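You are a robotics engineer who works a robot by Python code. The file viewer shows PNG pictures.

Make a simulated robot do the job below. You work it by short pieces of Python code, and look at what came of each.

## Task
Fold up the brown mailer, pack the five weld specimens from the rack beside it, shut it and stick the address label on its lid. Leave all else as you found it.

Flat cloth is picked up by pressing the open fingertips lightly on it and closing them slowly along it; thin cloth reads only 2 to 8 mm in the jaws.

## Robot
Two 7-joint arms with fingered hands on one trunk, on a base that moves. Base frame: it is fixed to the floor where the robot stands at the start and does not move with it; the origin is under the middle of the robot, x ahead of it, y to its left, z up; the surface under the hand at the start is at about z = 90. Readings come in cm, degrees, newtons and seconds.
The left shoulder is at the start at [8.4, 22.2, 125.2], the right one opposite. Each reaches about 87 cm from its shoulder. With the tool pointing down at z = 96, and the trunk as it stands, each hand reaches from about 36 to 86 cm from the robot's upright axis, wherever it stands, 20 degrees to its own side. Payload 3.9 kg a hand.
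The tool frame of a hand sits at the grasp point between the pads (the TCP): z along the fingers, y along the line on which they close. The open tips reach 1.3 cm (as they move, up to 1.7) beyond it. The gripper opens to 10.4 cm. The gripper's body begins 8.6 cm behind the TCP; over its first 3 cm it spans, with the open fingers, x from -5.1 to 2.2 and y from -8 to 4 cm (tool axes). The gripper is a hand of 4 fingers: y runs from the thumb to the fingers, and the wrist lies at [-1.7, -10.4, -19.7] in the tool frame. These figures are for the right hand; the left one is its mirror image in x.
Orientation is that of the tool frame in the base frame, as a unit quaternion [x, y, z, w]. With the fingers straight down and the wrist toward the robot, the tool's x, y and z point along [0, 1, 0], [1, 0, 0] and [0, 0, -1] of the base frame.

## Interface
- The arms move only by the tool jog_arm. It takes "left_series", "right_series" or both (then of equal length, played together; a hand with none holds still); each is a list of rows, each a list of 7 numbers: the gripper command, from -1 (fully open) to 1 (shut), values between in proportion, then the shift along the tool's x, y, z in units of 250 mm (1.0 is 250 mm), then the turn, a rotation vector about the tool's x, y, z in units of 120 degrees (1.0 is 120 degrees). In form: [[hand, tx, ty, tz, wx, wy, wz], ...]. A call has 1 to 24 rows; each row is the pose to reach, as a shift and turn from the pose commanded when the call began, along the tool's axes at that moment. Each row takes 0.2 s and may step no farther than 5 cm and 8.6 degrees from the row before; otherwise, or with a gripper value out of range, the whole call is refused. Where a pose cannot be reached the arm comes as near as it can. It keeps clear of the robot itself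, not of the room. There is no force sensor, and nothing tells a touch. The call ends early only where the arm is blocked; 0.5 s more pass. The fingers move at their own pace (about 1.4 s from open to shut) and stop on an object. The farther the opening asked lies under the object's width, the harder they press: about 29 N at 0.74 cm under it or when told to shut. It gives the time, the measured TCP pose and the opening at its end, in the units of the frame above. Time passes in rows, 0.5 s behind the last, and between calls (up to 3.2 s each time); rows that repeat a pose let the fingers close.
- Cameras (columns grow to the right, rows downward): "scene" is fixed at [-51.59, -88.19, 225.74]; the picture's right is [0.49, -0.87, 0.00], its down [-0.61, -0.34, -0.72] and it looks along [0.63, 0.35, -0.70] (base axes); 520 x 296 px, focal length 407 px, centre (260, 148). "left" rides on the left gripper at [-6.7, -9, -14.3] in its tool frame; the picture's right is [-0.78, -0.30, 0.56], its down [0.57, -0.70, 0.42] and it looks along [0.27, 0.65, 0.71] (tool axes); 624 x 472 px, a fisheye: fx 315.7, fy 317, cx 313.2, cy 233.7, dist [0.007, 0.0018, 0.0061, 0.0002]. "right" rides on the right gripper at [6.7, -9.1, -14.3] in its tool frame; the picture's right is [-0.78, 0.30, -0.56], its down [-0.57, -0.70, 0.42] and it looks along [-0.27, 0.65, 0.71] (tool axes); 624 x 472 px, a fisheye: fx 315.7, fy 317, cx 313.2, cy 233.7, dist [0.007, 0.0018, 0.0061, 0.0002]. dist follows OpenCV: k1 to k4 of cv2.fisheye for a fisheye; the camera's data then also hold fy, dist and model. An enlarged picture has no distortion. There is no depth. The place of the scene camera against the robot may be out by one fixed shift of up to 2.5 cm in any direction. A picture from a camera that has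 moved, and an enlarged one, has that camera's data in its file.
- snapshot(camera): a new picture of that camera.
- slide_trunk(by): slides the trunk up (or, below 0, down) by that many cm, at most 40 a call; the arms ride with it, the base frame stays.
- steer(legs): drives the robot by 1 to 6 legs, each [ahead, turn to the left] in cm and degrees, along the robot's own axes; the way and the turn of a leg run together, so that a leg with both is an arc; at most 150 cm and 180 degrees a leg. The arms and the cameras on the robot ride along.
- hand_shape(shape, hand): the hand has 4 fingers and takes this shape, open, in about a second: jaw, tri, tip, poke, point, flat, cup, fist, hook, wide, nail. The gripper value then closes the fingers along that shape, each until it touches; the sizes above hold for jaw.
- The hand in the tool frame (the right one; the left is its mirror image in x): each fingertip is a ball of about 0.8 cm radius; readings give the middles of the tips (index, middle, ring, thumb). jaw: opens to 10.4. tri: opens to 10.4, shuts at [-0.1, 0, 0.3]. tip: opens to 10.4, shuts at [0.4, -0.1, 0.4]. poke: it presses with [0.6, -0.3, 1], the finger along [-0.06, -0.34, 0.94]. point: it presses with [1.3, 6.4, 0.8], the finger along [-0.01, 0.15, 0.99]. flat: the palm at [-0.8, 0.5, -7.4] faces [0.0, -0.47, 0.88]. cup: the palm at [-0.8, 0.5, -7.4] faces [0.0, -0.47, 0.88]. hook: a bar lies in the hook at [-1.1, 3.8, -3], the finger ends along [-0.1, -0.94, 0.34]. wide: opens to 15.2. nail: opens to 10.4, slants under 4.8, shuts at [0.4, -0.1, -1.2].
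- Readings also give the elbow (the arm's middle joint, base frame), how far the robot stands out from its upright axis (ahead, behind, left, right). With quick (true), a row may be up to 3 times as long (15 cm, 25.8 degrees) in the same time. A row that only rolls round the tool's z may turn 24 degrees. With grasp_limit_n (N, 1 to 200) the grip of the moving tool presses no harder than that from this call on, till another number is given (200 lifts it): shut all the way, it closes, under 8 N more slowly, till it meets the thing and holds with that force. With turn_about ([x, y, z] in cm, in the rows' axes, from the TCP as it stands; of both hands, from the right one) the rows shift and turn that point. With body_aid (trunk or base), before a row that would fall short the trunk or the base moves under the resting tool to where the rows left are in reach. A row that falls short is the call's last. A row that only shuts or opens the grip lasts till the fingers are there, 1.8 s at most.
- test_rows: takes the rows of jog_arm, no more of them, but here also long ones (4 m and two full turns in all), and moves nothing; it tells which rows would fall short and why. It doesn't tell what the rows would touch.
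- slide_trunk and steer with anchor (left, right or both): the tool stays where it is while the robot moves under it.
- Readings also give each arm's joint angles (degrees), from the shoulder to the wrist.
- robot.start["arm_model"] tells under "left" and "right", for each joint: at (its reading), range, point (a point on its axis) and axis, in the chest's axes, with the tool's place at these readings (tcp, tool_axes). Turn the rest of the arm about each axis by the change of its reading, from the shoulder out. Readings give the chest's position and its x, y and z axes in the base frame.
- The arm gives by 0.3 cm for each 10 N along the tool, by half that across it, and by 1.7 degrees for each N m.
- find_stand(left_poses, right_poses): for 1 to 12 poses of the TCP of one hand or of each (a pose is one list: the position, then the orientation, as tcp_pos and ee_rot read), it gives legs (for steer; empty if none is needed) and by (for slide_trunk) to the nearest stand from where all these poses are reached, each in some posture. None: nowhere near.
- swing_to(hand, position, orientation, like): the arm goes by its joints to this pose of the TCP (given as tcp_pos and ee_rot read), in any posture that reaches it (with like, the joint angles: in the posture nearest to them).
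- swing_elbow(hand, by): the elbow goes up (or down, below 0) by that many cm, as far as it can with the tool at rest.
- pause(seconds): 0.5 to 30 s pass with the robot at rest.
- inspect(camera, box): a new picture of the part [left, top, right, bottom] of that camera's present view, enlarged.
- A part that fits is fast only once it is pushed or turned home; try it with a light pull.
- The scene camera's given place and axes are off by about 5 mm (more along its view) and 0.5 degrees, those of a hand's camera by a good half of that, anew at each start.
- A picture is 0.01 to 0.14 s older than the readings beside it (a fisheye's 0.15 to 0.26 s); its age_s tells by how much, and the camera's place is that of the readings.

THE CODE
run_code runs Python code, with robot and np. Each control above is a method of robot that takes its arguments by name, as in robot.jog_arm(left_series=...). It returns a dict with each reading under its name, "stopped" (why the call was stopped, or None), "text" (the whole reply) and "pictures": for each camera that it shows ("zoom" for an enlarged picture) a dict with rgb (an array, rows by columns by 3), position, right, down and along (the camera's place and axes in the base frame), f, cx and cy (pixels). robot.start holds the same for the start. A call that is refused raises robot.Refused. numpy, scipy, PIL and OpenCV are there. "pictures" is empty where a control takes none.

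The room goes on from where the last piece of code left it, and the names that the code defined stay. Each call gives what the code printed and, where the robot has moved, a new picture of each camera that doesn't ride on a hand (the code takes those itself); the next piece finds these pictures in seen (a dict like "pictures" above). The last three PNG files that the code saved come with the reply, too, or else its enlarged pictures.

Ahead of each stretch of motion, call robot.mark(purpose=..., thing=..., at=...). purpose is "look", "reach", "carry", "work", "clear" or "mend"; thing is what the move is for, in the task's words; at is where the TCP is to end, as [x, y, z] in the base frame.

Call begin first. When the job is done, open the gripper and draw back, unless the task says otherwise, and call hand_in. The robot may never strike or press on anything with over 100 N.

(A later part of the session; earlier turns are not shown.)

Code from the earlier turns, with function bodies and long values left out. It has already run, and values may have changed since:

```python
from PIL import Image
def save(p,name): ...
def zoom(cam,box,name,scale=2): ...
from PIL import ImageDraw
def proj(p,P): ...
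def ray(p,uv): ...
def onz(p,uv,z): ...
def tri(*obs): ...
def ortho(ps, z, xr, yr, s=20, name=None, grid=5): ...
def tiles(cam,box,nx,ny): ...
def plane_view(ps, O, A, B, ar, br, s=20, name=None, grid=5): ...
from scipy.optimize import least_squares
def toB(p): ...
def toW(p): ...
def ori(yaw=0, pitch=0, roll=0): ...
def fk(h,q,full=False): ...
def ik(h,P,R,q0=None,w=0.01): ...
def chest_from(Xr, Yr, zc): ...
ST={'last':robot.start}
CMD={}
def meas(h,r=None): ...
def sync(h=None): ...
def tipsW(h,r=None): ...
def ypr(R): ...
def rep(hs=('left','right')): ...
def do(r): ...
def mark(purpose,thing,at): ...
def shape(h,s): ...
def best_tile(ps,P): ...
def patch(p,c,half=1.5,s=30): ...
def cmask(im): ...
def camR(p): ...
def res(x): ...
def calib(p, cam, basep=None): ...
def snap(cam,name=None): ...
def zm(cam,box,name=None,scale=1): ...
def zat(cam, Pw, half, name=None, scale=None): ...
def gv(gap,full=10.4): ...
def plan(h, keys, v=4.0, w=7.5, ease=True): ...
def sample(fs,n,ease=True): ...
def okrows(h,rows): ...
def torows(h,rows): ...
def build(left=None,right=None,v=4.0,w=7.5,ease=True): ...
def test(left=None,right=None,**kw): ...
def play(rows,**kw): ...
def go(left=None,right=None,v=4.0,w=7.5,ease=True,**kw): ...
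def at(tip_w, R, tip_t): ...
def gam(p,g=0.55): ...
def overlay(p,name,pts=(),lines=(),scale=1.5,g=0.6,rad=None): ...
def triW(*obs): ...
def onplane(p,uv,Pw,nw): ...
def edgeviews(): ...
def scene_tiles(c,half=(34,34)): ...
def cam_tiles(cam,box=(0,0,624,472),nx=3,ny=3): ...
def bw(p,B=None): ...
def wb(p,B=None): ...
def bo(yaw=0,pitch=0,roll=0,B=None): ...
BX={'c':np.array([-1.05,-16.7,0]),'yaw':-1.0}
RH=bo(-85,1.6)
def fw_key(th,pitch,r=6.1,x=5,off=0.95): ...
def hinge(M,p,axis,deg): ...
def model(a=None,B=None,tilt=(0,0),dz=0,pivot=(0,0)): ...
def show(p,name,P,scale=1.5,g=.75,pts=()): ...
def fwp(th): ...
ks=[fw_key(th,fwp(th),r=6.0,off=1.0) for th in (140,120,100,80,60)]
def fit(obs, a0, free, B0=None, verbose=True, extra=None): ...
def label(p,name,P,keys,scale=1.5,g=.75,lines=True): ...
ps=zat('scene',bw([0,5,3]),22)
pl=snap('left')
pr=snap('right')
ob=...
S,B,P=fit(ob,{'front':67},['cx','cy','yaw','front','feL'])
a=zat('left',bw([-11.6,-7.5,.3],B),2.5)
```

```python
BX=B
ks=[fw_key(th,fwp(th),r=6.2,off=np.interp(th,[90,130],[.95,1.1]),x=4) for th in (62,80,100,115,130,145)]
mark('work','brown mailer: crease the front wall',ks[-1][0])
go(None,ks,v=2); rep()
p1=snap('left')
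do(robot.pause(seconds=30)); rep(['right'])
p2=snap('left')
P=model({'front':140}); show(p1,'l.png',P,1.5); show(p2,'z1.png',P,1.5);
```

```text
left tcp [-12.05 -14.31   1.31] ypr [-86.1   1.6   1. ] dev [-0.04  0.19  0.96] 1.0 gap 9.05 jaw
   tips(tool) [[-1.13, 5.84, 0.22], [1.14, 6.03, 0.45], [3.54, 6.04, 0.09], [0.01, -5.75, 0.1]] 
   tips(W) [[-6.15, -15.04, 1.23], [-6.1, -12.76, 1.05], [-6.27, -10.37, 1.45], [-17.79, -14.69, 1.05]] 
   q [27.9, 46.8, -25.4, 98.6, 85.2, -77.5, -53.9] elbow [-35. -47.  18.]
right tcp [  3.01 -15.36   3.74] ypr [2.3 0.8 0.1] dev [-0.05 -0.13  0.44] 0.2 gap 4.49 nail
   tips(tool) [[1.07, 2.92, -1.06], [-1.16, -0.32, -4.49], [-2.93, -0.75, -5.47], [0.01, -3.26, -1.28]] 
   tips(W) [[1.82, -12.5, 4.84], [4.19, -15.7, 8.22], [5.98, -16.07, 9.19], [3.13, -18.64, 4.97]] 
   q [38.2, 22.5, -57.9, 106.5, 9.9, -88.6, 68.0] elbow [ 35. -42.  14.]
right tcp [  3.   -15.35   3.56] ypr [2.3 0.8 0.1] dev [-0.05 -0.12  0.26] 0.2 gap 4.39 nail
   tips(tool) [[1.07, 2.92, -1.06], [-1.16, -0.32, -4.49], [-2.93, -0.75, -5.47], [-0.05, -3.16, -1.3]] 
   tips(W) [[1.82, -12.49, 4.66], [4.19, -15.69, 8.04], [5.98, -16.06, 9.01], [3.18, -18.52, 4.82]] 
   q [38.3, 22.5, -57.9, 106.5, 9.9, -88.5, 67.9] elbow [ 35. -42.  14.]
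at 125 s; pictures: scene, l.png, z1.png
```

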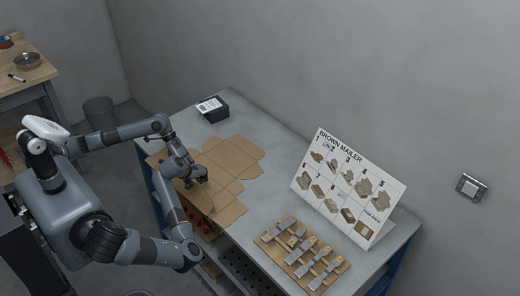

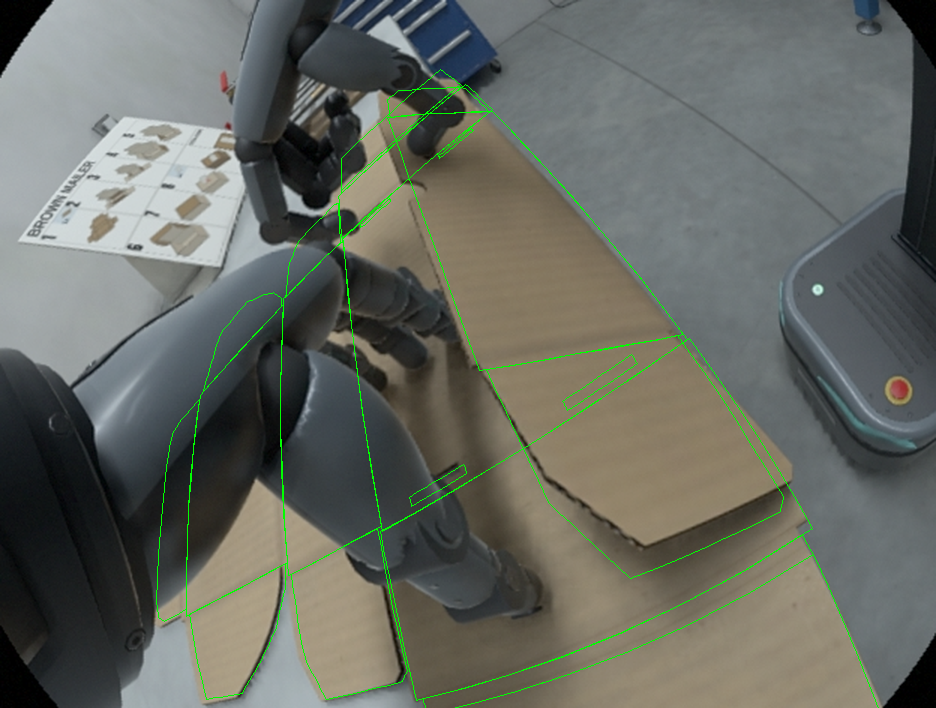

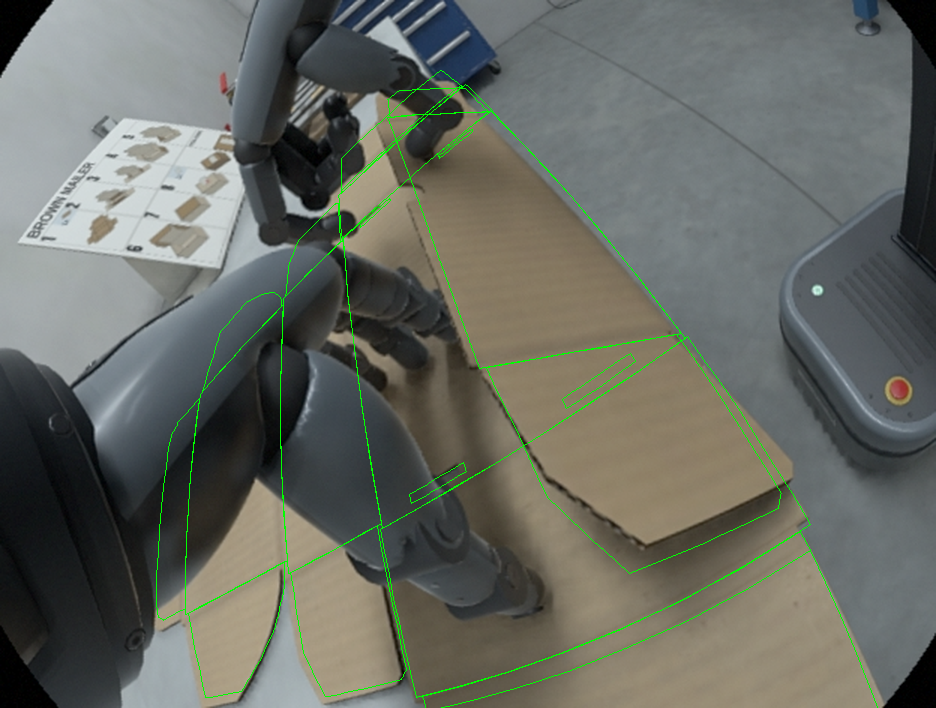

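```python
ks=[fw_key(th,fwp(th),r=6.2,off=1.0,x=4) for th in (125,105,85,66)]
mark('work','brown mailer: let the front wall spring back',ks[-1][0])
go(None,ks,v=2.5); rep(['right'])
pl=snap('left')
im=overlay(pl,'l.png',[],[model({'front':a})['front'][1:4] for a in (63,70,80,90)]+[model({})['base']],2,.8)
```

```text
right tcp [  3.36 -22.81   5.2 ] ypr [ 2.4 17.5  0.2] dev [0.01 0.06 0.17] 0.3 gap 4.36 nail
   tips(tool) [[1.07, 2.92, -1.06], [-1.08, -0.23, -4.6], [-2.93, -0.75, -5.47], [-0.05, -3.16, -1.3]] 
   tips(W) [[2.19, -20.4, 7.1], [4.52, -24.37, 9.51], [6.4, -25.05, 10.18], [3.55, -26.21, 5.49]] 
   q [29.9, 28.9, -71.1, 122.1, -16.6, -90.5, 79.0] elbow [ 38. -46.  12.]
at 127 s; pictures: scene, l.png
```

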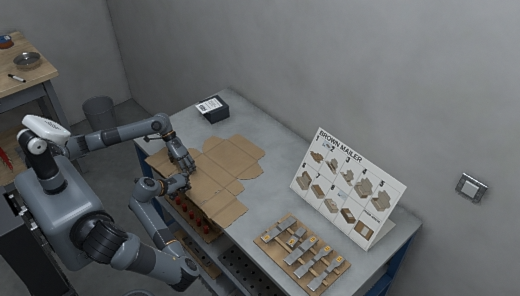

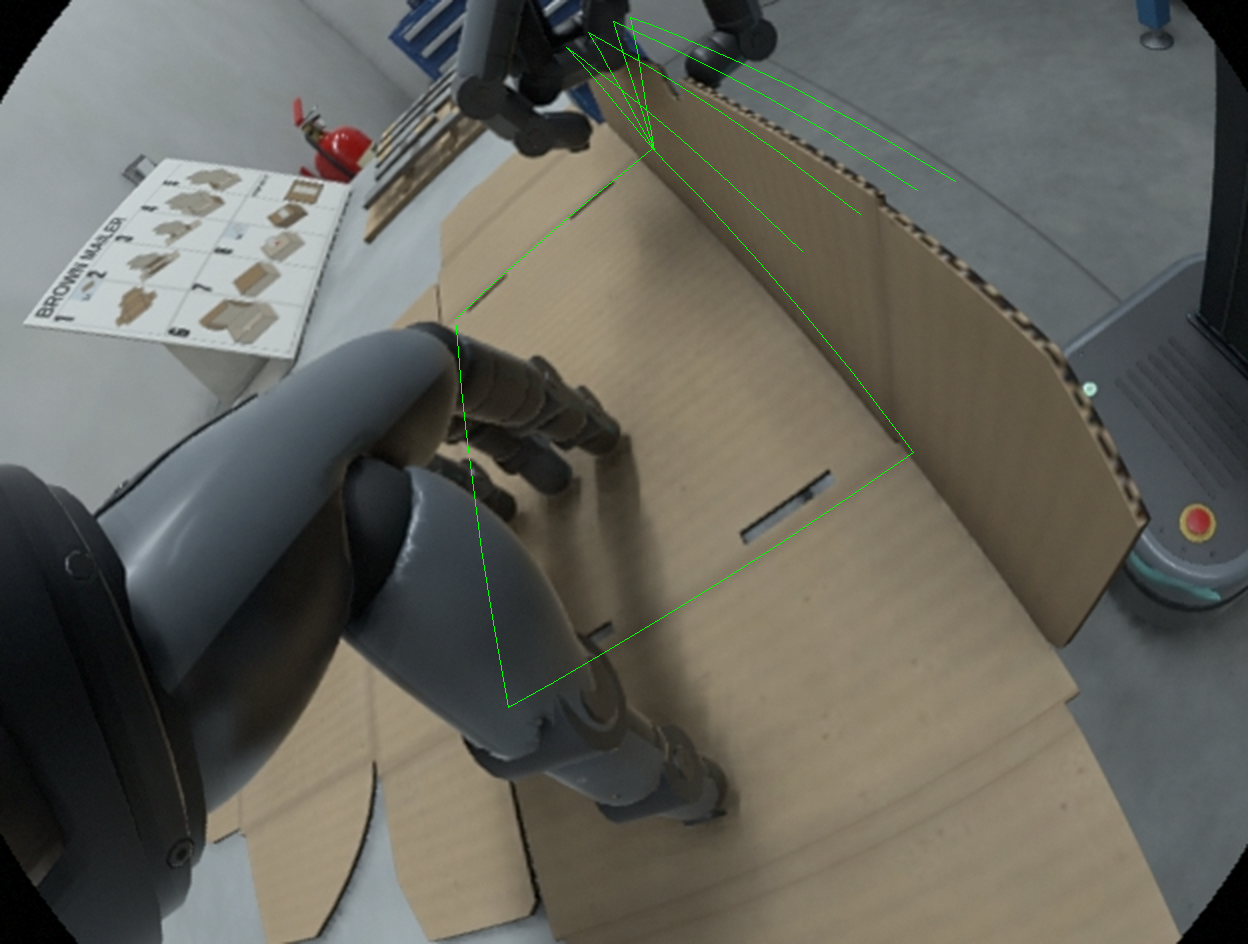

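```python
BX={'c':np.array([-0.97,-15.25,0]),'yaw':2.4}
IXN=np.array([1.07,2.92,-1.06])
R5=bo(0,5)
mark('work','brown mailer: draw it 2 cm nearer',at(bw([3,-10.3,6.4]),R5,IXN))
pL=CMD['left'][0].copy()
go([(pL+[0,0,1.6],RH,None,1.5),(pL+[0,0,1.62],RH,None,.02)],[(at(bw([3,-7.6,6.5]),R5,IXN),R5),(at(bw([3,-10.3,6.4]),R5,IXN),R5,None,1.0)],ease=False)
go([(pL+[0,.2,0],RH)],v=.8); rep()
ps=zat('scene',bw([0,5,3]),22); pl=snap('left')
B={'c':BX['c']+[0,-2,0],'yaw':2.0}; P=model({'front':75},B)
show(ps,'z1.png',P,2.4); show(pl,'l.png',P,2);
```

```text
left tcp [-11.92 -14.37   1.24] ypr [-86.4   2.3   0.7] dev [ 0.1  -0.07  0.89] 1.1 gap 9.67 jaw
   tips(tool) [[-1.13, 5.84, 0.22], [1.08, 5.92, 0.36], [3.54, 6.04, 0.09], [-0.06, -6.22, 0.06]] 
   tips(W) [[-6.01, -15.13, 1.25], [-6.07, -12.92, 1.13], [-6.12, -10.46, 1.44], [-18.11, -14.83, 0.93]] 
   q [27.9, 46.6, -25.1, 98.3, 85.9, -77.8, -54.4] elbow [-35. -47.  18.]
right tcp [  3.66 -28.09   5.12] ypr [2.3 5.2 0.3] dev [0.02 0.09 0.03] 0.3 gap 4.41 nail
   tips(tool) [[0.97, 2.88, -1.22], [-1.09, -0.25, -4.49], [-2.93, -0.75, -5.47], [-0.05, -3.16, -1.3]] 
   tips(W) [[2.59, -25.38, 6.6], [4.8, -28.7, 9.56], [6.67, -29.21, 10.49], [3.85, -31.35, 6.13]] 
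   q [27.7, 26.7, -68.8, 129.2, -6.2, -100.9, 75.4] elbow [ 38. -47.  11.]
at 131 s; pictures: scene, z1.png, l.png
```

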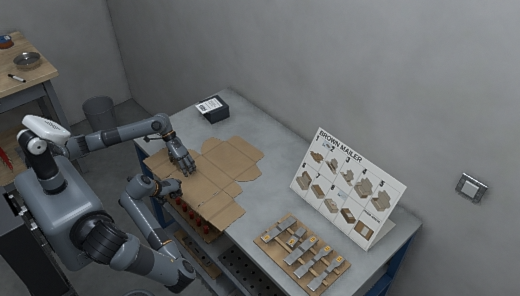

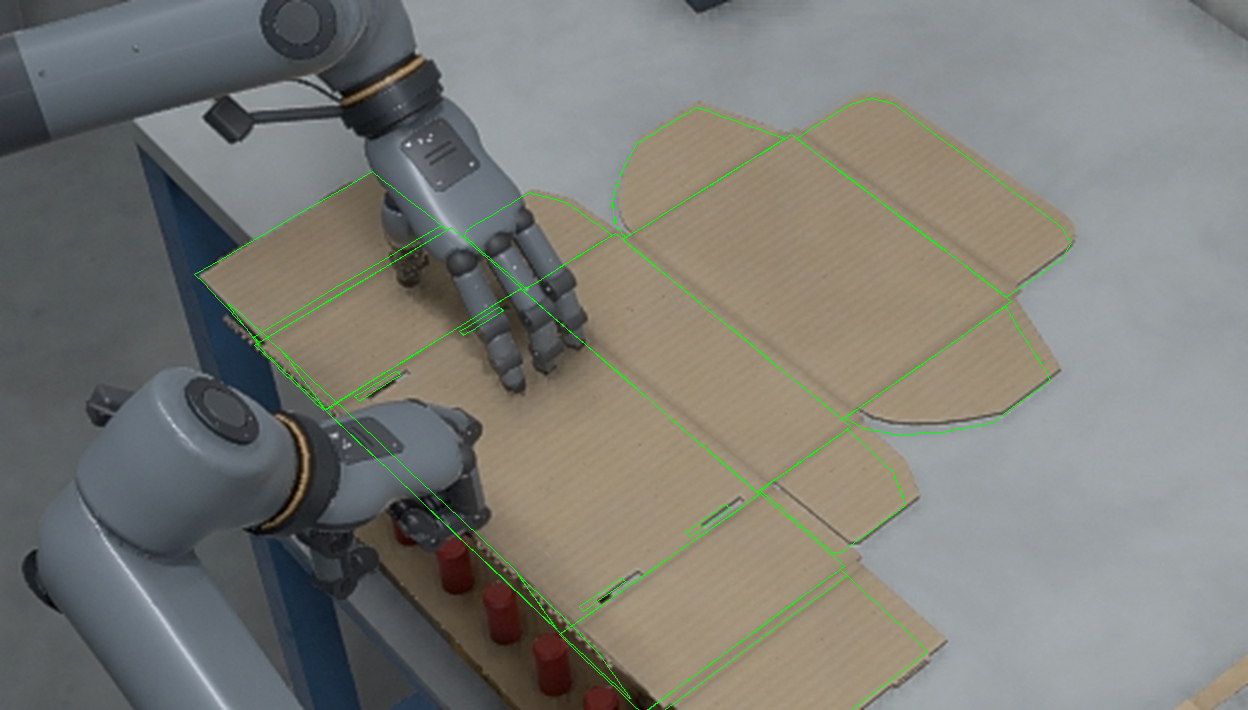

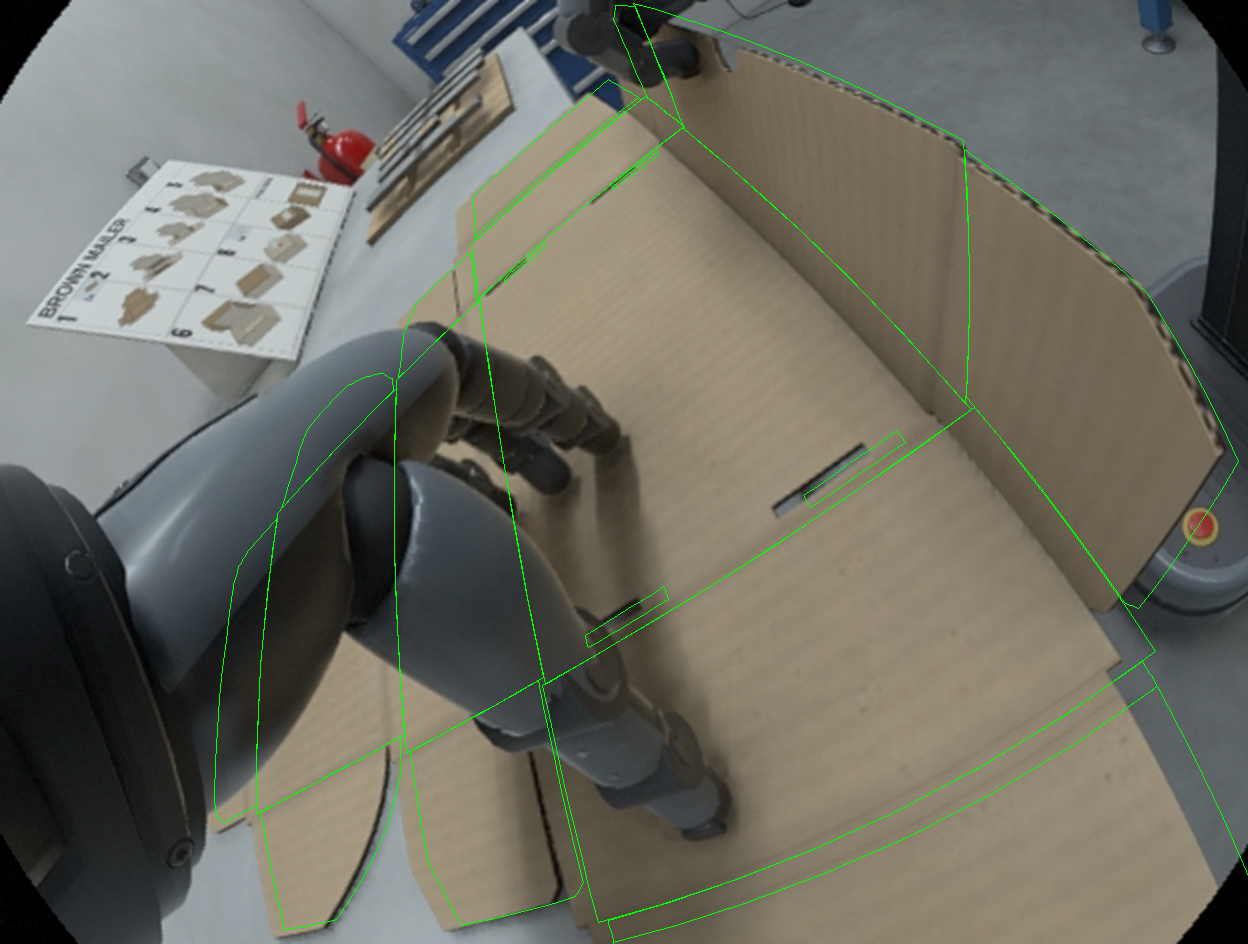

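```python
ob=[(pl,2,'slotL0',0,(862,444)),(pl,2,'slotL0',2,(778,518)),(pl,2,'front',3,(958,148)),(pl,2,'feL',3,(1221,452)),(pl,2,'sideL',1,(1122,662)),(pl,2,'beL',3,(446,931)),(pl,2,'dustL',4,(328,925)),(pl,2,'dustL',5,(278,937)),
(ps,2.4,'inR',2,(947,641)),(ps,2.4,'beR',3,(919,497)),(ps,2.4,'dustR',5,(1060,369)),(ps,2.4,'dustR',4,(1003,412)),(ps,2.4,'dustL',5,(698,100))]
S,B,P=fit(ob,{'front':70},['cx','cy','yaw','front'])
BX=B; print([np.round(wb(t),1) for t in tipsW('left')])
ks=[fw_key(th,min(fwp(th),8),r=np.interp(th,[70,168],[6.4,6.2]),off=np.interp(th,[90,130],[.95,1.1]),x=3) for th in (66,85,105,125,145,158,168)]
mark('work','brown mailer: crease the front wall',ks[-1][0])
go(None,ks,v=1.8); rep()
P=model({'front':163}); show(snap('left'),'l.png',P,1.5); show(zat('scene',bw([0,5,3]),22),'z1.png',P,2);
```

```text
{'cx': -0.85, 'cy': -16.27, 'yaw': 2.84, 'front': 68.21} res [0.18 0.15 0.05 0.07 0.04 0.1  0.04 0.09 0.14 0.19 0.15 0.02 0.31]
[array([-5.1,  1.4,  1.2]), array([-5. ,  3.6,  1.1]), array([-5. ,  6.1,  1.4]), array([-17.2,   2.3,   0.9])]
left tcp [-12.07 -14.47   1.22] ypr [-85.9   1.9   1.3] dev [-0.06 -0.16  0.87] 1.3 gap 9.44 jaw
   tips(tool) [[-1.13, 5.84, 0.22], [1.13, 6.2, 0.33], [3.54, 6.04, 0.09], [0.14, -6.0, 0.11]] 
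   tips(W) [[-6.16, -15.17, 1.17], [-5.96, -12.89, 1.12], [-6.31, -10.51, 1.41], [-18.06, -14.75, 0.91]] 
   q [27.9, 46.5, -25.2, 97.9, 85.4, -77.3, -54.4] elbow [-35. -46.  18.]
right tcp [  2.08 -15.25   3.12] ypr [ 3.2 -0.2  0.6] dev [-0.02 -0.52  1.95] 0.7 gap 4.55 nail
   tips(tool) [[0.97, 2.88, -1.22], [-1.09, -0.25, -4.49], [-2.93, -0.75, -5.47], [-0.2, -3.09, -1.31]] 
   tips(W) [[0.97, -12.42, 4.34], [3.23, -15.42, 7.6], [5.11, -15.81, 8.56], [2.47, -18.32, 4.44]] 
   q [39.1, 20.8, -57.9, 103.6, 11.4, -87.2, 67.1] elbow [ 34. -41.  15.]
at 135 s; pictures: scene, l.png, z1.png
```

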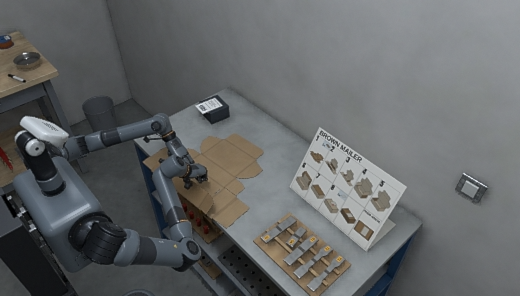

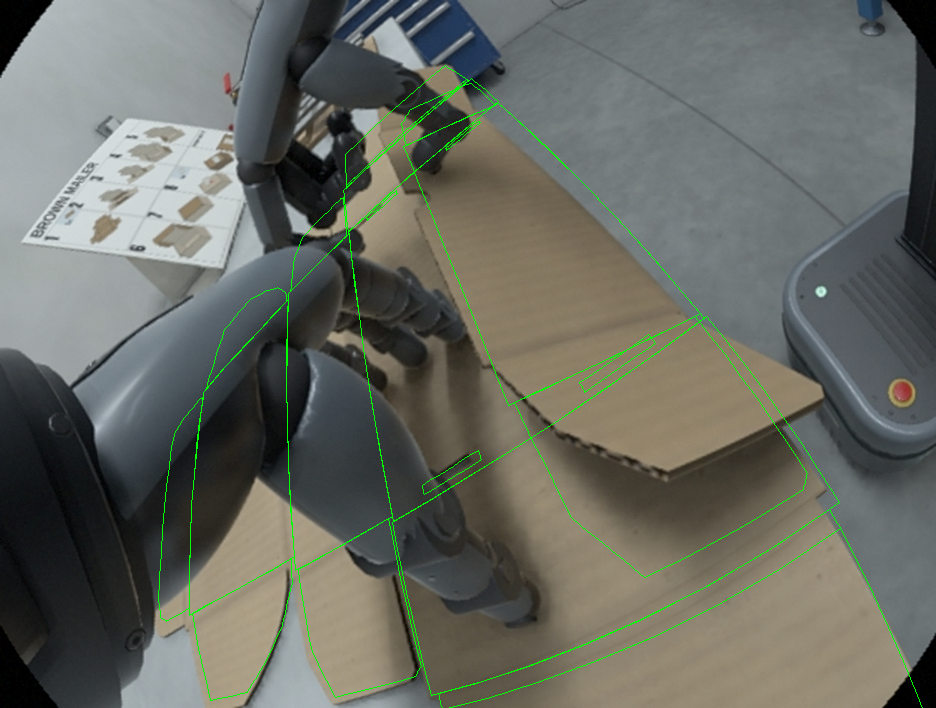

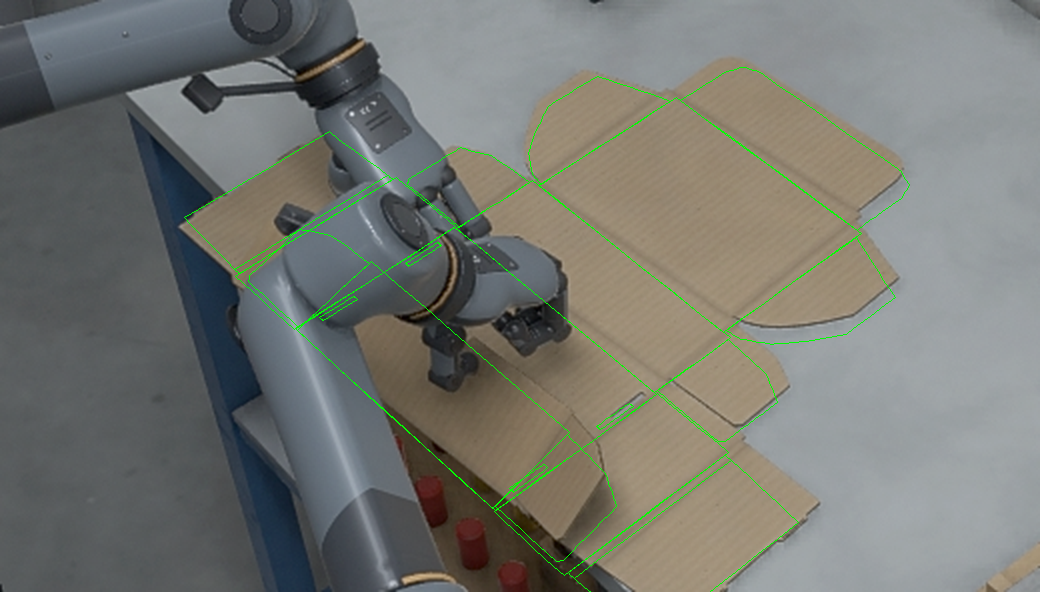

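```python
go(None,[(CMD['right'][0]+[0,-.45,1.75],CMD['right'][1])],v=1.5); rep(['right'])
for i in range(2):
    do(robot.pause(seconds=30)); print(np.round(meas('right')[0]-CMD['right'][0],2),ST['last']['right_fingertips'][3])
BX={'c':np.array([-0.75,-15.7,0]),'yaw':4.6}
ks=[fw_key(th,min(fwp(th),8),r=6.3,off=1.0,x=3) for th in (125,105,85,66)]
mark('work','brown mailer: let the front wall spring back',ks[-1][0])
go(None,ks,v=2.5); rep(['right'])
ps=zat('scene',bw([0,5,3]),22); pl=snap('left'); P=model({'front':80})
show(ps,'z1.png',P,2.4); show(pl,'l.png',P,2);
```

```text
right tcp [  2.14 -15.2    3.35] ypr [ 2.9 -0.3  0. ] dev [ 0.04 -0.01  0.43] 0.3 gap 4.76 nail
   tips(tool) [[0.97, 2.88, -1.22], [-1.09, -0.25, -4.49], [-2.93, -0.75, -5.47], [0.35, -3.07, -1.11]] 
   tips(W) [[1.03, -12.37, 4.56], [3.24, -15.38, 7.84], [5.11, -15.78, 8.82], [1.94, -18.28, 4.47]] 
   q [39.0, 21.0, -57.7, 104.8, 10.9, -88.5, 67.1] elbow [ 34. -42.  14.]
[-0.07 -0.18  0.31] [0.03, -3.03, -1.31]
[-0.09 -0.14  0.22] [0.08, -2.9, -1.36]
right tcp [  3.05 -23.12   4.6 ] ypr [4.5 8.2 0.3] dev [0.15 0.09 0.02] 0.4 gap 4.36 nail
   tips(tool) [[0.97, 2.88, -1.22], [-1.09, -0.25, -4.49], [-2.93, -0.75, -5.47], [0.09, -2.96, -1.32]] 
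   tips(W) [[1.88, -20.53, 6.22], [4.23, -23.92, 9.0], [6.11, -24.4, 9.89], [3.21, -26.23, 5.48]] 
   q [30.5, 27.1, -66.1, 122.4, -4.6, -92.4, 73.0] elbow [ 37. -46.  13.]
at 202 s; pictures: scene, z1.png, l.png
```

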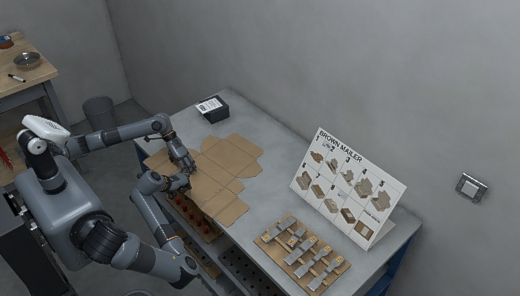

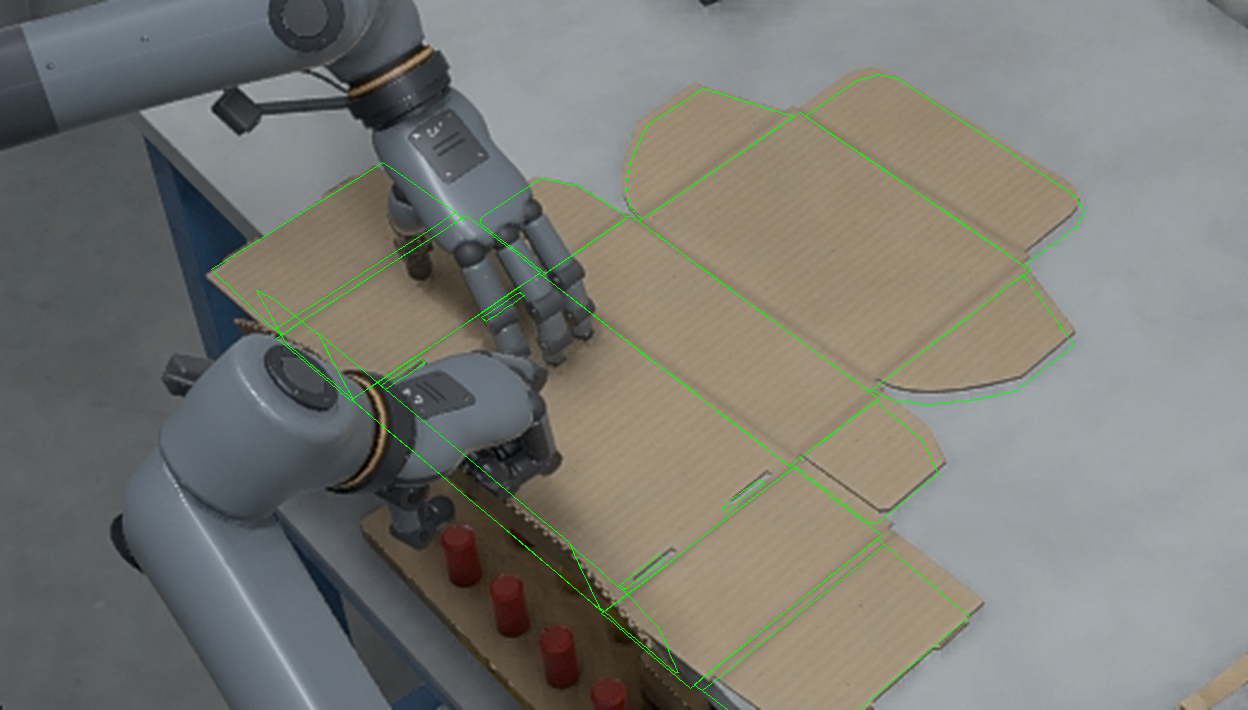

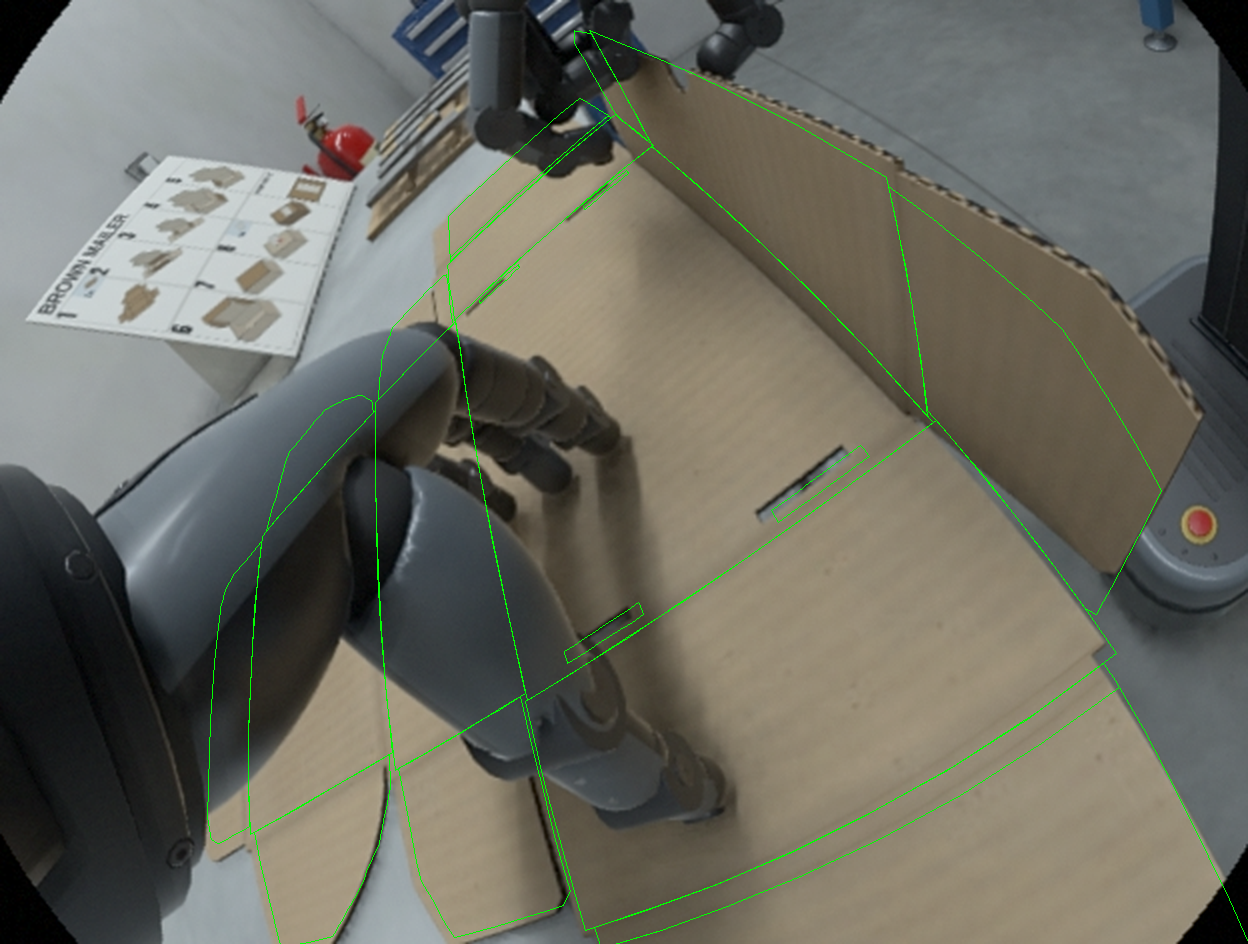

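```python
ob=[(pl,2,'slotL0',0,(842,446)),(pl,2,'slotL0',2,(760,522)),(pl,2,'front',3,(900,160)),(pl,2,'feL',3,(1203,416)),(pl,2,'feL',1,(1108,572)),(pl,2,'sideL',1,(1105,647)),
(ps,2.4,'inR',2,(984,603)),(ps,2.4,'beR',3,(945,463)),(ps,2.4,'dustR',5,(1075,332)),(ps,2.4,'dustR',4,(1022,377)),(ps,2.4,'dustL',5,(697,85))]
S,B,P=fit(ob,{'front':74},['cx','cy','yaw','front','feL']); BX=B
c=meas('left')[0]+[-2,0,9]
hs=zat('scene',c,13); hr=zat('right',c+[0,0,-2],15)
overlay(hs,'z1.png',scale=2.6,g=.6); overlay(hr,'z2.png',scale=1.8,g=.55); overlay(snap('left'),'z3.png',scale=1.8,g=.55);
```

```text
{'cx': -0.71, 'cy': -15.12, 'yaw': 6.15, 'front': 73.45, 'feL': -9.53} res [0.18 0.24 0.06 0.07 0.06 0.07 0.02 0.15 0.15 0.05 0.13]
at 207 s; pictures: z1.png, z2.png, z3.png
```

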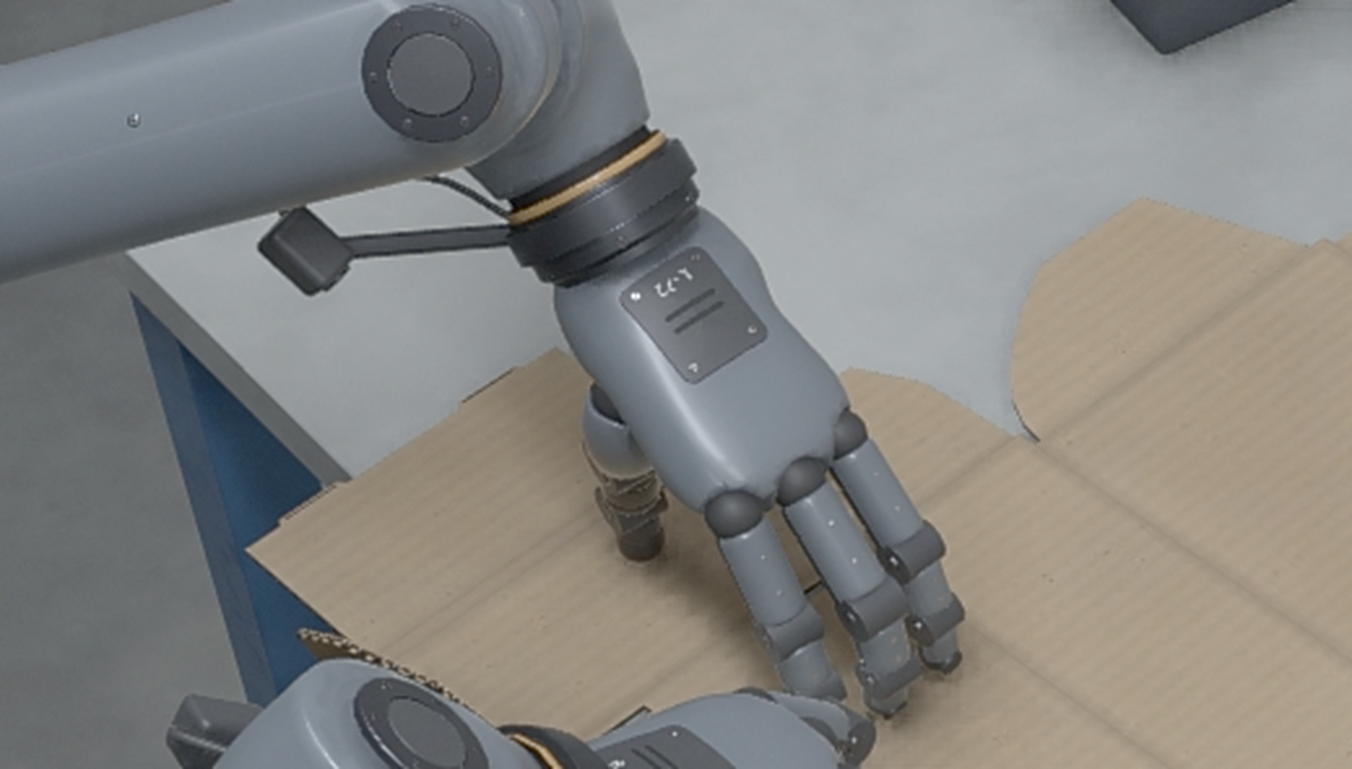

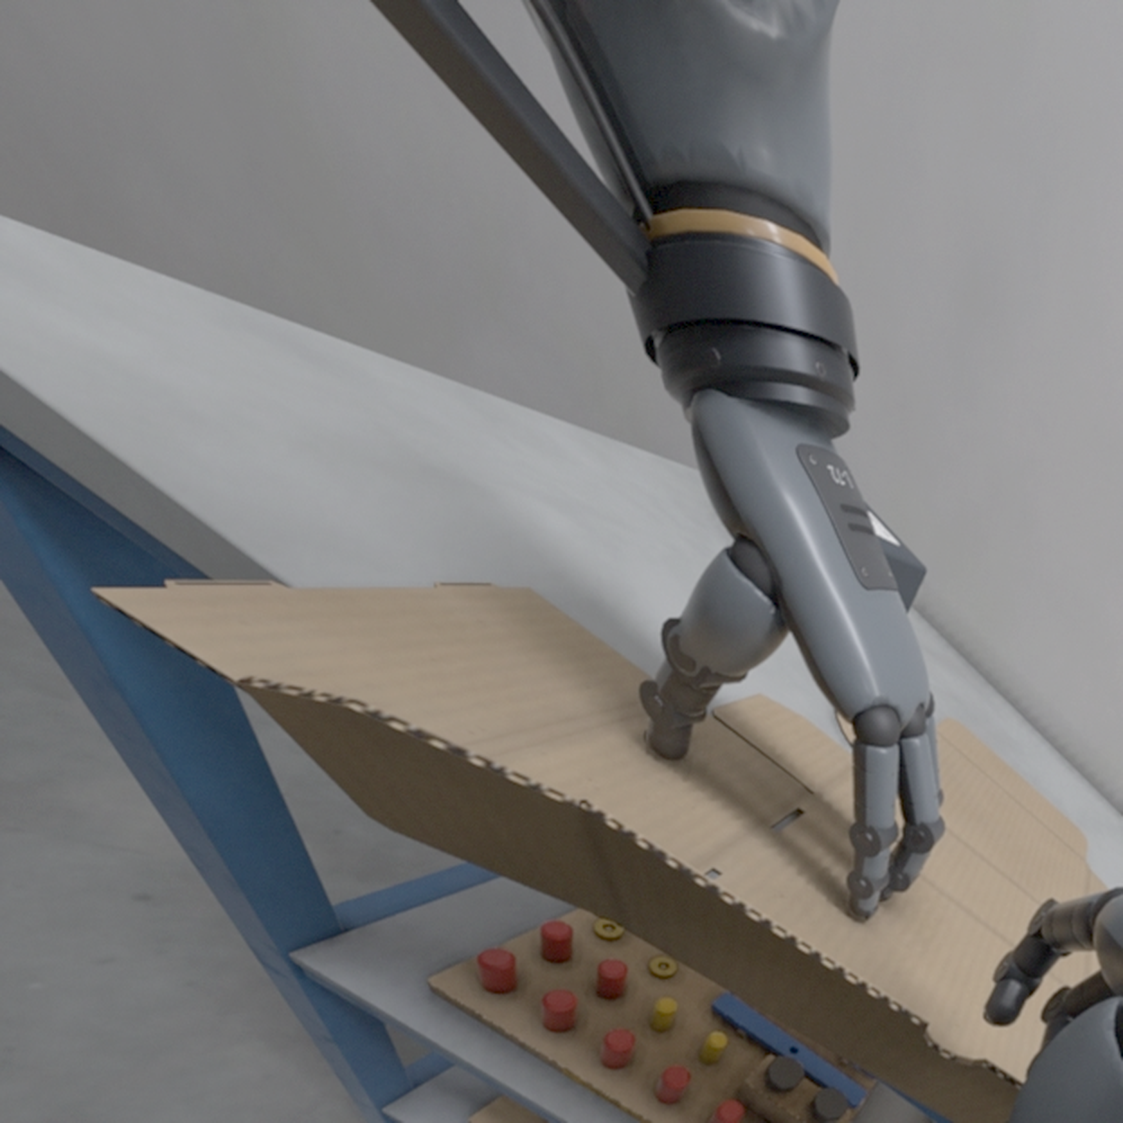

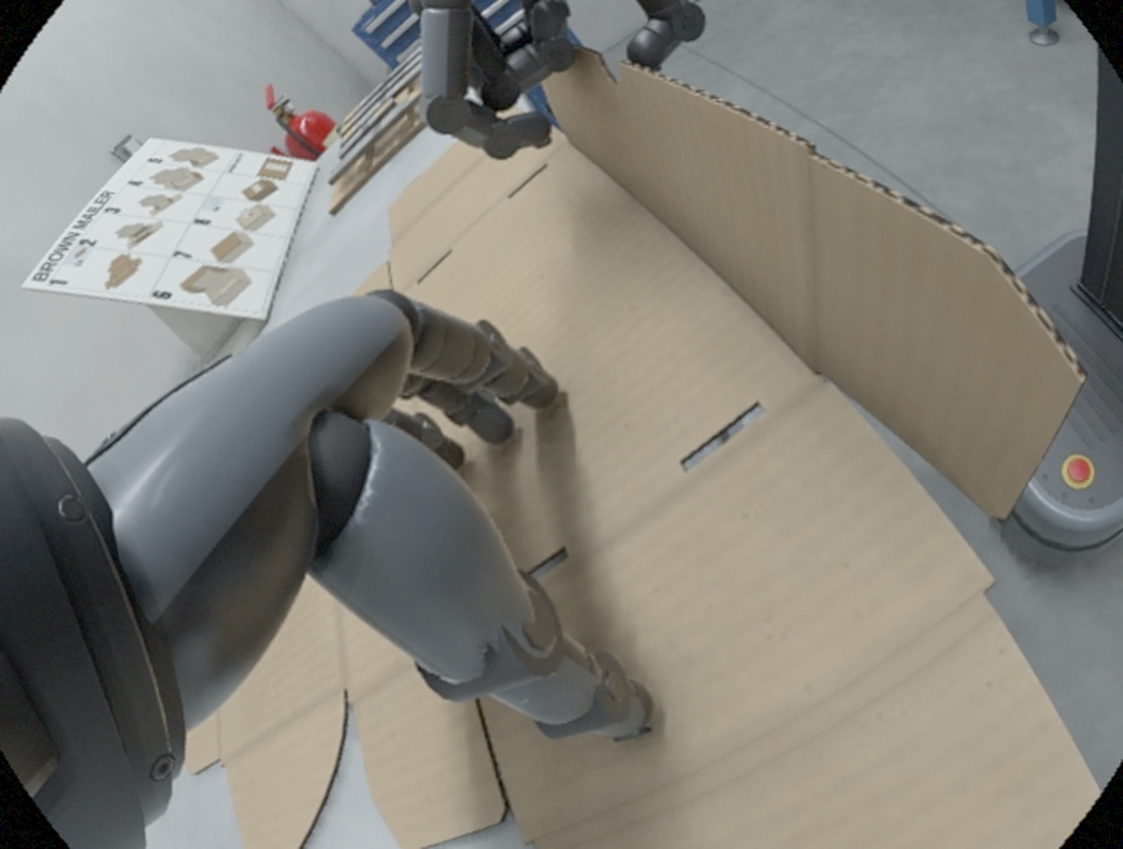

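```python
pL,RLm=meas('left'); hl=snap('left')
def tl_(*ob):
    X,e=tri(*[(p,np.array(uv)/sc-.5) for p,sc,uv in ob]); v=RLm.T@(toW(X)-pL); v[0]*=-1; return np.round(v,1).tolist(),e
print('iMCP',tl_((hs,2.6,(733,513)),(hr,1.8,(877,724))))
print('mMCP',tl_((hs,2.6,(802,480)),(hr,1.8,(916,718))))
print('iPIP disc',tl_((hs,2.6,(770,645)),(hr,1.8,(871,843)),(hl,1.8,(495,345))))
print('iDIP disc',tl_((hr,1.8,(864,892)),(hl,1.8,(534,366))))
print('tCMC',tl_((hs,2.6,(615,400)),(hr,1.8,(757,570)),(hl,1.8,(350,480))))
print('tMP disc',tl_((hr,1.8,(678,652)),(hl,1.8,(540,625))))
print('tIP disc',tl_((hr,1.8,(653,703)),(hl,1.8,(614,680))))
print('plate',tl_((hs,2.6,(636,296)),(hr,1.8,(813,460))),tl_((hs,2.6,(695,369)),(hr,1.8,(865,571))))
for uv in [(512,215),(665,140),(520,262),(698,180),(560,295),(760,270),(845,395)]:
    print(uv,[np.round((lambda v:v*[-1,1,1])(RLm.T@(onplane(hs,np.array(uv)/2.6,pL+RLm@np.array(c0),RLm@np.array([0,.8,-.6]))-pL)),1).tolist() for c0 in ([1.7,-7.1,-15.3],)])
```

```text
iMCP ([1.5, 2.9, -7.9], [0.0, 0.0])
mMCP ([-0.9, 3.6, -8.2], [0.01, 0.01])
iPIP disc ([2.0, 4.8, -3.6], [0.25, 0.13, 0.27])
iDIP disc ([1.8, 5.8, -0.9], [0.18, 0.18])
tCMC ([1.4, -3.0, -9.4], [0.19, 0.12, 0.13])
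tMP disc ([1.5, -4.9, -5.1], [0.13, 0.13])
tIP disc ([1.2, -5.8, -2.2], [0.19, 0.19])
plate ([-0.0, -2.8, -13.0], [0.1, 0.1]) ([0.0, -0.0, -11.5], [0.03, 0.03])
(512, 215) [[1.5, -6.9, -15.1]]
(665, 140) [[-4.5, -6.6, -14.7]]
(520, 262) [[2.1, -6.0, -13.9]]
(698, 180) [[-4.8, -5.6, -13.3]]
(560, 295) [[1.4, -5.1, -12.6]]
(760, 270) [[-5.1, -3.4, -10.3]]
(845, 395) [[-5.5, -0.3, -6.2]]
at 209 s; pictures: none, as the robot has not moved
```

```python
def chain(pts,rs,step=.6):
    C=[];Rr=[]
    for i in range(len(pts)-1):
        a,b=np.array(pts[i],float),np.array(pts[i+1],float); n=max(2,int(np.linalg.norm(b-a)/step)+1)
        for t in np.linspace(0,1,n): C.append(a+(b-a)*t); Rr.append(rs[i]+(rs[i+1]-rs[i])*t)
    return np.array(C),np.array(Rr)
JO={'index':[(1.4,2.9,-7.9),(1.15,4.8,-3.7),(1.1,5.6,-1.3),(1.2,5.9,.3)],'middle':[(-.95,3.4,-8.2),(-1.05,6.1,-4.1),(-1.1,6.6,-1.3),(-1.1,6,.4)],'ring':[(-3.3,3,-8),(-3.4,5.4,-4.1),(-3.45,6.1,-1.6),(-3.5,6,0)],'thumb':[(1.2,-3,-9.4),(.8,-3.8,-7.4),(.4,-4.9,-5.1),(.2,-5.8,-2.1),(0,-6,.1)]}
JC={'index':[(1.4,2.9,-7.9),(1.1,3.0,-3.4),(.85,1.6,-1.2),(.7,.8,.4)],'middle':[(-.95,3.4,-8.2),(-1.05,3.8,-3.3),(-1.1,1.9,-1.1),(-1.1,.8,.4)],'ring':[(-3.3,3,-8),(-3.2,3.4,-3.5),(-3.05,1.8,-1.4),(-3,.8,0)],'thumb':[(1.2,-3,-9.4),(.8,-3.1,-7.2),(.4,-3.2,-4.6),(.2,-1.9,-1.6),(0,-.9,.3)]}
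CURL={'middle':[(-.95,3.4,-8.2),(-1,3.9,-3.4),(-1,1.1,-3.3),(-1,-.3,-4.6)],'ring':[(-3.3,3,-8),(-3.2,3,-3.6),(-3,.3,-4),(-2.9,-.75,-5.5)]}
def handparts(shape='jaw',gap=10.4):
    t=gap/10.4; J={k:np.array(JC[k])*(1-t)+np.array(JO[k])*t for k in JO}
    if shape in('nail','tip'): J.update({k:np.array(v) for k,v in CURL.items()})
    if shape=='nail':
        J['index']=np.array([(1.4,2.9,-7.9),(1.2,5.8,-4.4),(1.1,4.3,-2.1),(1.06,2.95,-1.05)]); J['thumb']=np.array([(1.2,-3,-9.4),(.8,-3.8,-7.3),(.4,-4.8,-4.9),(.2,-5.15,-1.7),(0,-3,-1.3)])
    H={}
    for k in('index','middle','ring'): H[k]=chain(J[k],[1.05,1.05,.92,.8])
    H['thumb']=chain(J['thumb'][2:],[1.15,.95,.8]); H['thenar']=chain(J['thumb'][:3],[1.3,1.7,1.15])
    pc=[chain([(x,-4.3,-12.3),(x,2.3,-8.8)],[1.6,1.35],1.0) for x in(-3.5,-2,-.5,.9)]; H['palm']=(np.concatenate([a for a,b in pc]),np.concatenate([b for a,b in pc]))
    H['wrist']=chain([(-1.7,-6.6,-14.7),(-1.7,-8,-16.5),(-1.7,-10.4,-19.7),(-1.7,-11.5,-21.2)],[3.5,3.7,4.8,4.8],1.2)
    H['cam']=chain([(1.8,-7,-14.5),(6.0,-9.4,-14.9),(6.9,-9.8,-15)],[.5,.6,1.9],.8)
    return H
def handW(h,p,R,shape='jaw',gap=10.4):
    m=np.array([-1 if h=='left' else 1,1,1]); return {k:((c*m)@R.T+p,r) for k,(c,r) in handparts(shape,gap).items()}
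def polydist(C,poly):
    V=poly[:-1]; n=np.cross(V[1]-V[0],V[2]-V[0]); n/=np.linalg.norm(n); d=(C-V[0])@n; Q=C-d[:,None]*n
    inside=np.ones(len(C),bool); e=np.full(len(C),1e9)
    for a,b in zip(poly[:-1],poly[1:]):
        ab=b-a; inside&=np.cross(ab,Q-a)@n>=-1e-6
        t=np.clip((C-a)@ab/(ab@ab),0,1); e=np.minimum(e,np.linalg.norm(C-a-t[:,None]*ab,axis=1))
    return np.where(inside,np.abs(d),e)
def boxdist(C,lo,hi): return np.linalg.norm(np.maximum(0,np.maximum(np.array(lo)-C,C-np.array(hi))),axis=1)
CARD=np.array([(29.2,14.7,0),(71.4,14,0),(71.6,29.7,25.5),(29.4,30.4,25.5),(29.2,14.7,0)])
def clear(H,P,lim=.4,others=None,skip=()):
    out=[]
    for k,(C,r) in H.items():
        ds={n:np.min(polydist(C,poly)-r)-.1 for n,poly in P.items() if not n.startswith('slot')}
        ds['table']=np.min(boxdist(C,(-42,-20.1,-4),(80,41.5,0))-r); ds['rack']=np.min(boxdist(C,(36.5,-19,0),(72,3,3))-r)-.5
        ds['card']=np.min(polydist(C,CARD)-r)-1; ds['disp']=np.min(boxdist(C,(-40,12.3,0),(-25.5,28,7))-r)-1
        if others:
            for k2,(C2,r2) in others.items(): ds['o.'+k2]=np.min(np.linalg.norm(C[:,None]-C2[None],axis=2)-r[:,None]-r2[None])-1
        out+=['%s-%s %.1f'%(k,n,d) for n,d in ds.items() if d<lim and n not in skip]
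    return '; '.join(out)
def draw(Hs,P,name,views=((0,0),(90,0),(0,90)),ctr=None,s=11,size=(460,440)):
    ims=[]; ctr=bw([0,3,8]) if ctr is None else np.array(ctr,float)
    for az,el in views:
        a,e=np.radians(az),np.radians(el); rt=np.array([np.cos(a),np.sin(a),0]); fw=np.array([-np.sin(a)*np.cos(e),np.cos(a)*np.cos(e),-np.sin(e)]); up=np.cross(rt,fw)
        im=Image.new('RGB',size,(255,255,255)); d=ImageDraw.Draw(im,'RGBA'); U=lambda X:np.stack([size[0]/2+s*((X-ctr)@rt),size[1]/2-s*((X-ctr)@up)],-1)
        d.line([tuple(u) for u in U(np.array([(-42,-20.1,0),(80,-20.1,0),(80,41,0),(-42,41,0),(-42,-20.1,0)]))],fill=(0,0,0))
        it=[((poly.mean(0)-ctr)@fw,0,poly) for poly in P.values()]
        for H,col in zip(Hs,[(60,90,200),(200,60,60),(60,160,60)]):
            for k,(C,r) in H.items(): it+=[((c-ctr)@fw,1,(c,q,col)) for c,q in zip(C,r)]
        for _,t,o in sorted(it,key=lambda x:-x[0]):
            if t: u=U(o[0]); q=o[1]*s; d.ellipse([u[0]-q,u[1]-q,u[0]+q,u[1]+q],fill=o[2]+(45,))
            else: d.polygon([tuple(u) for u in U(o)],fill=(200,150,80,70),outline=(90,50,0,255))
        ims.append(np.asarray(im))
    Image.fromarray(np.concatenate(ims,1)).save(name)
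THJ=np.array([0,-6,.1])
B1={'c':np.array([-0.7,-16,0]),'yaw':3}
def back_key(th,r,x,pitch,roll,B=None,yaw=0,off=1.0):
    t=np.radians(th); R=bo(yaw,pitch,roll,B)
    return (at(bw([x,7.45+r*np.cos(t)+off*np.sin(t),.1+r*np.sin(t)-off*np.cos(t)],B),R,THJ),R)
for th,pi,ro in[(35,22,68),(60,22,68),(90,22,68),(110,22,68),(138,22,68)]:
    k=back_key(th,6.2,9,pi,ro,B1); P=model({'front':74,'back':th},B1); H=handW('right',*k)
    print(th,clear(H,P))
    if th in(35,90,138): draw([H],P,'d%d.png'%th,ctr=bw([10,5,8],B1),s=9)
```

```text
35 index-dustR -1.0; middle-dustR -0.1; thumb-back -1.0; thumb-lid -0.1; thumb-beR -1.0; thumb-dustR -0.2; thenar-beR -0.1; thenar-dustR 0.1; palm-dustR -1.3
60 thumb-back -0.8; thumb-lid -0.3; thumb-beR -0.8; thumb-dustR -0.9; thenar-beR 0.1; thenar-dustR -1.1; palm-dustR -0.3
90 thumb-back -0.2; thumb-lid -0.2; thumb-beR -0.2; thumb-dustR -0.2; thenar-dustR -0.1
110 thumb-back 0.1; thumb-lid 0.2; thumb-beR 0.2; thumb-dustR 0.2
138 thumb-back 0.0
at 209 s; pictures: d35.png, d90.png, d138.png
```

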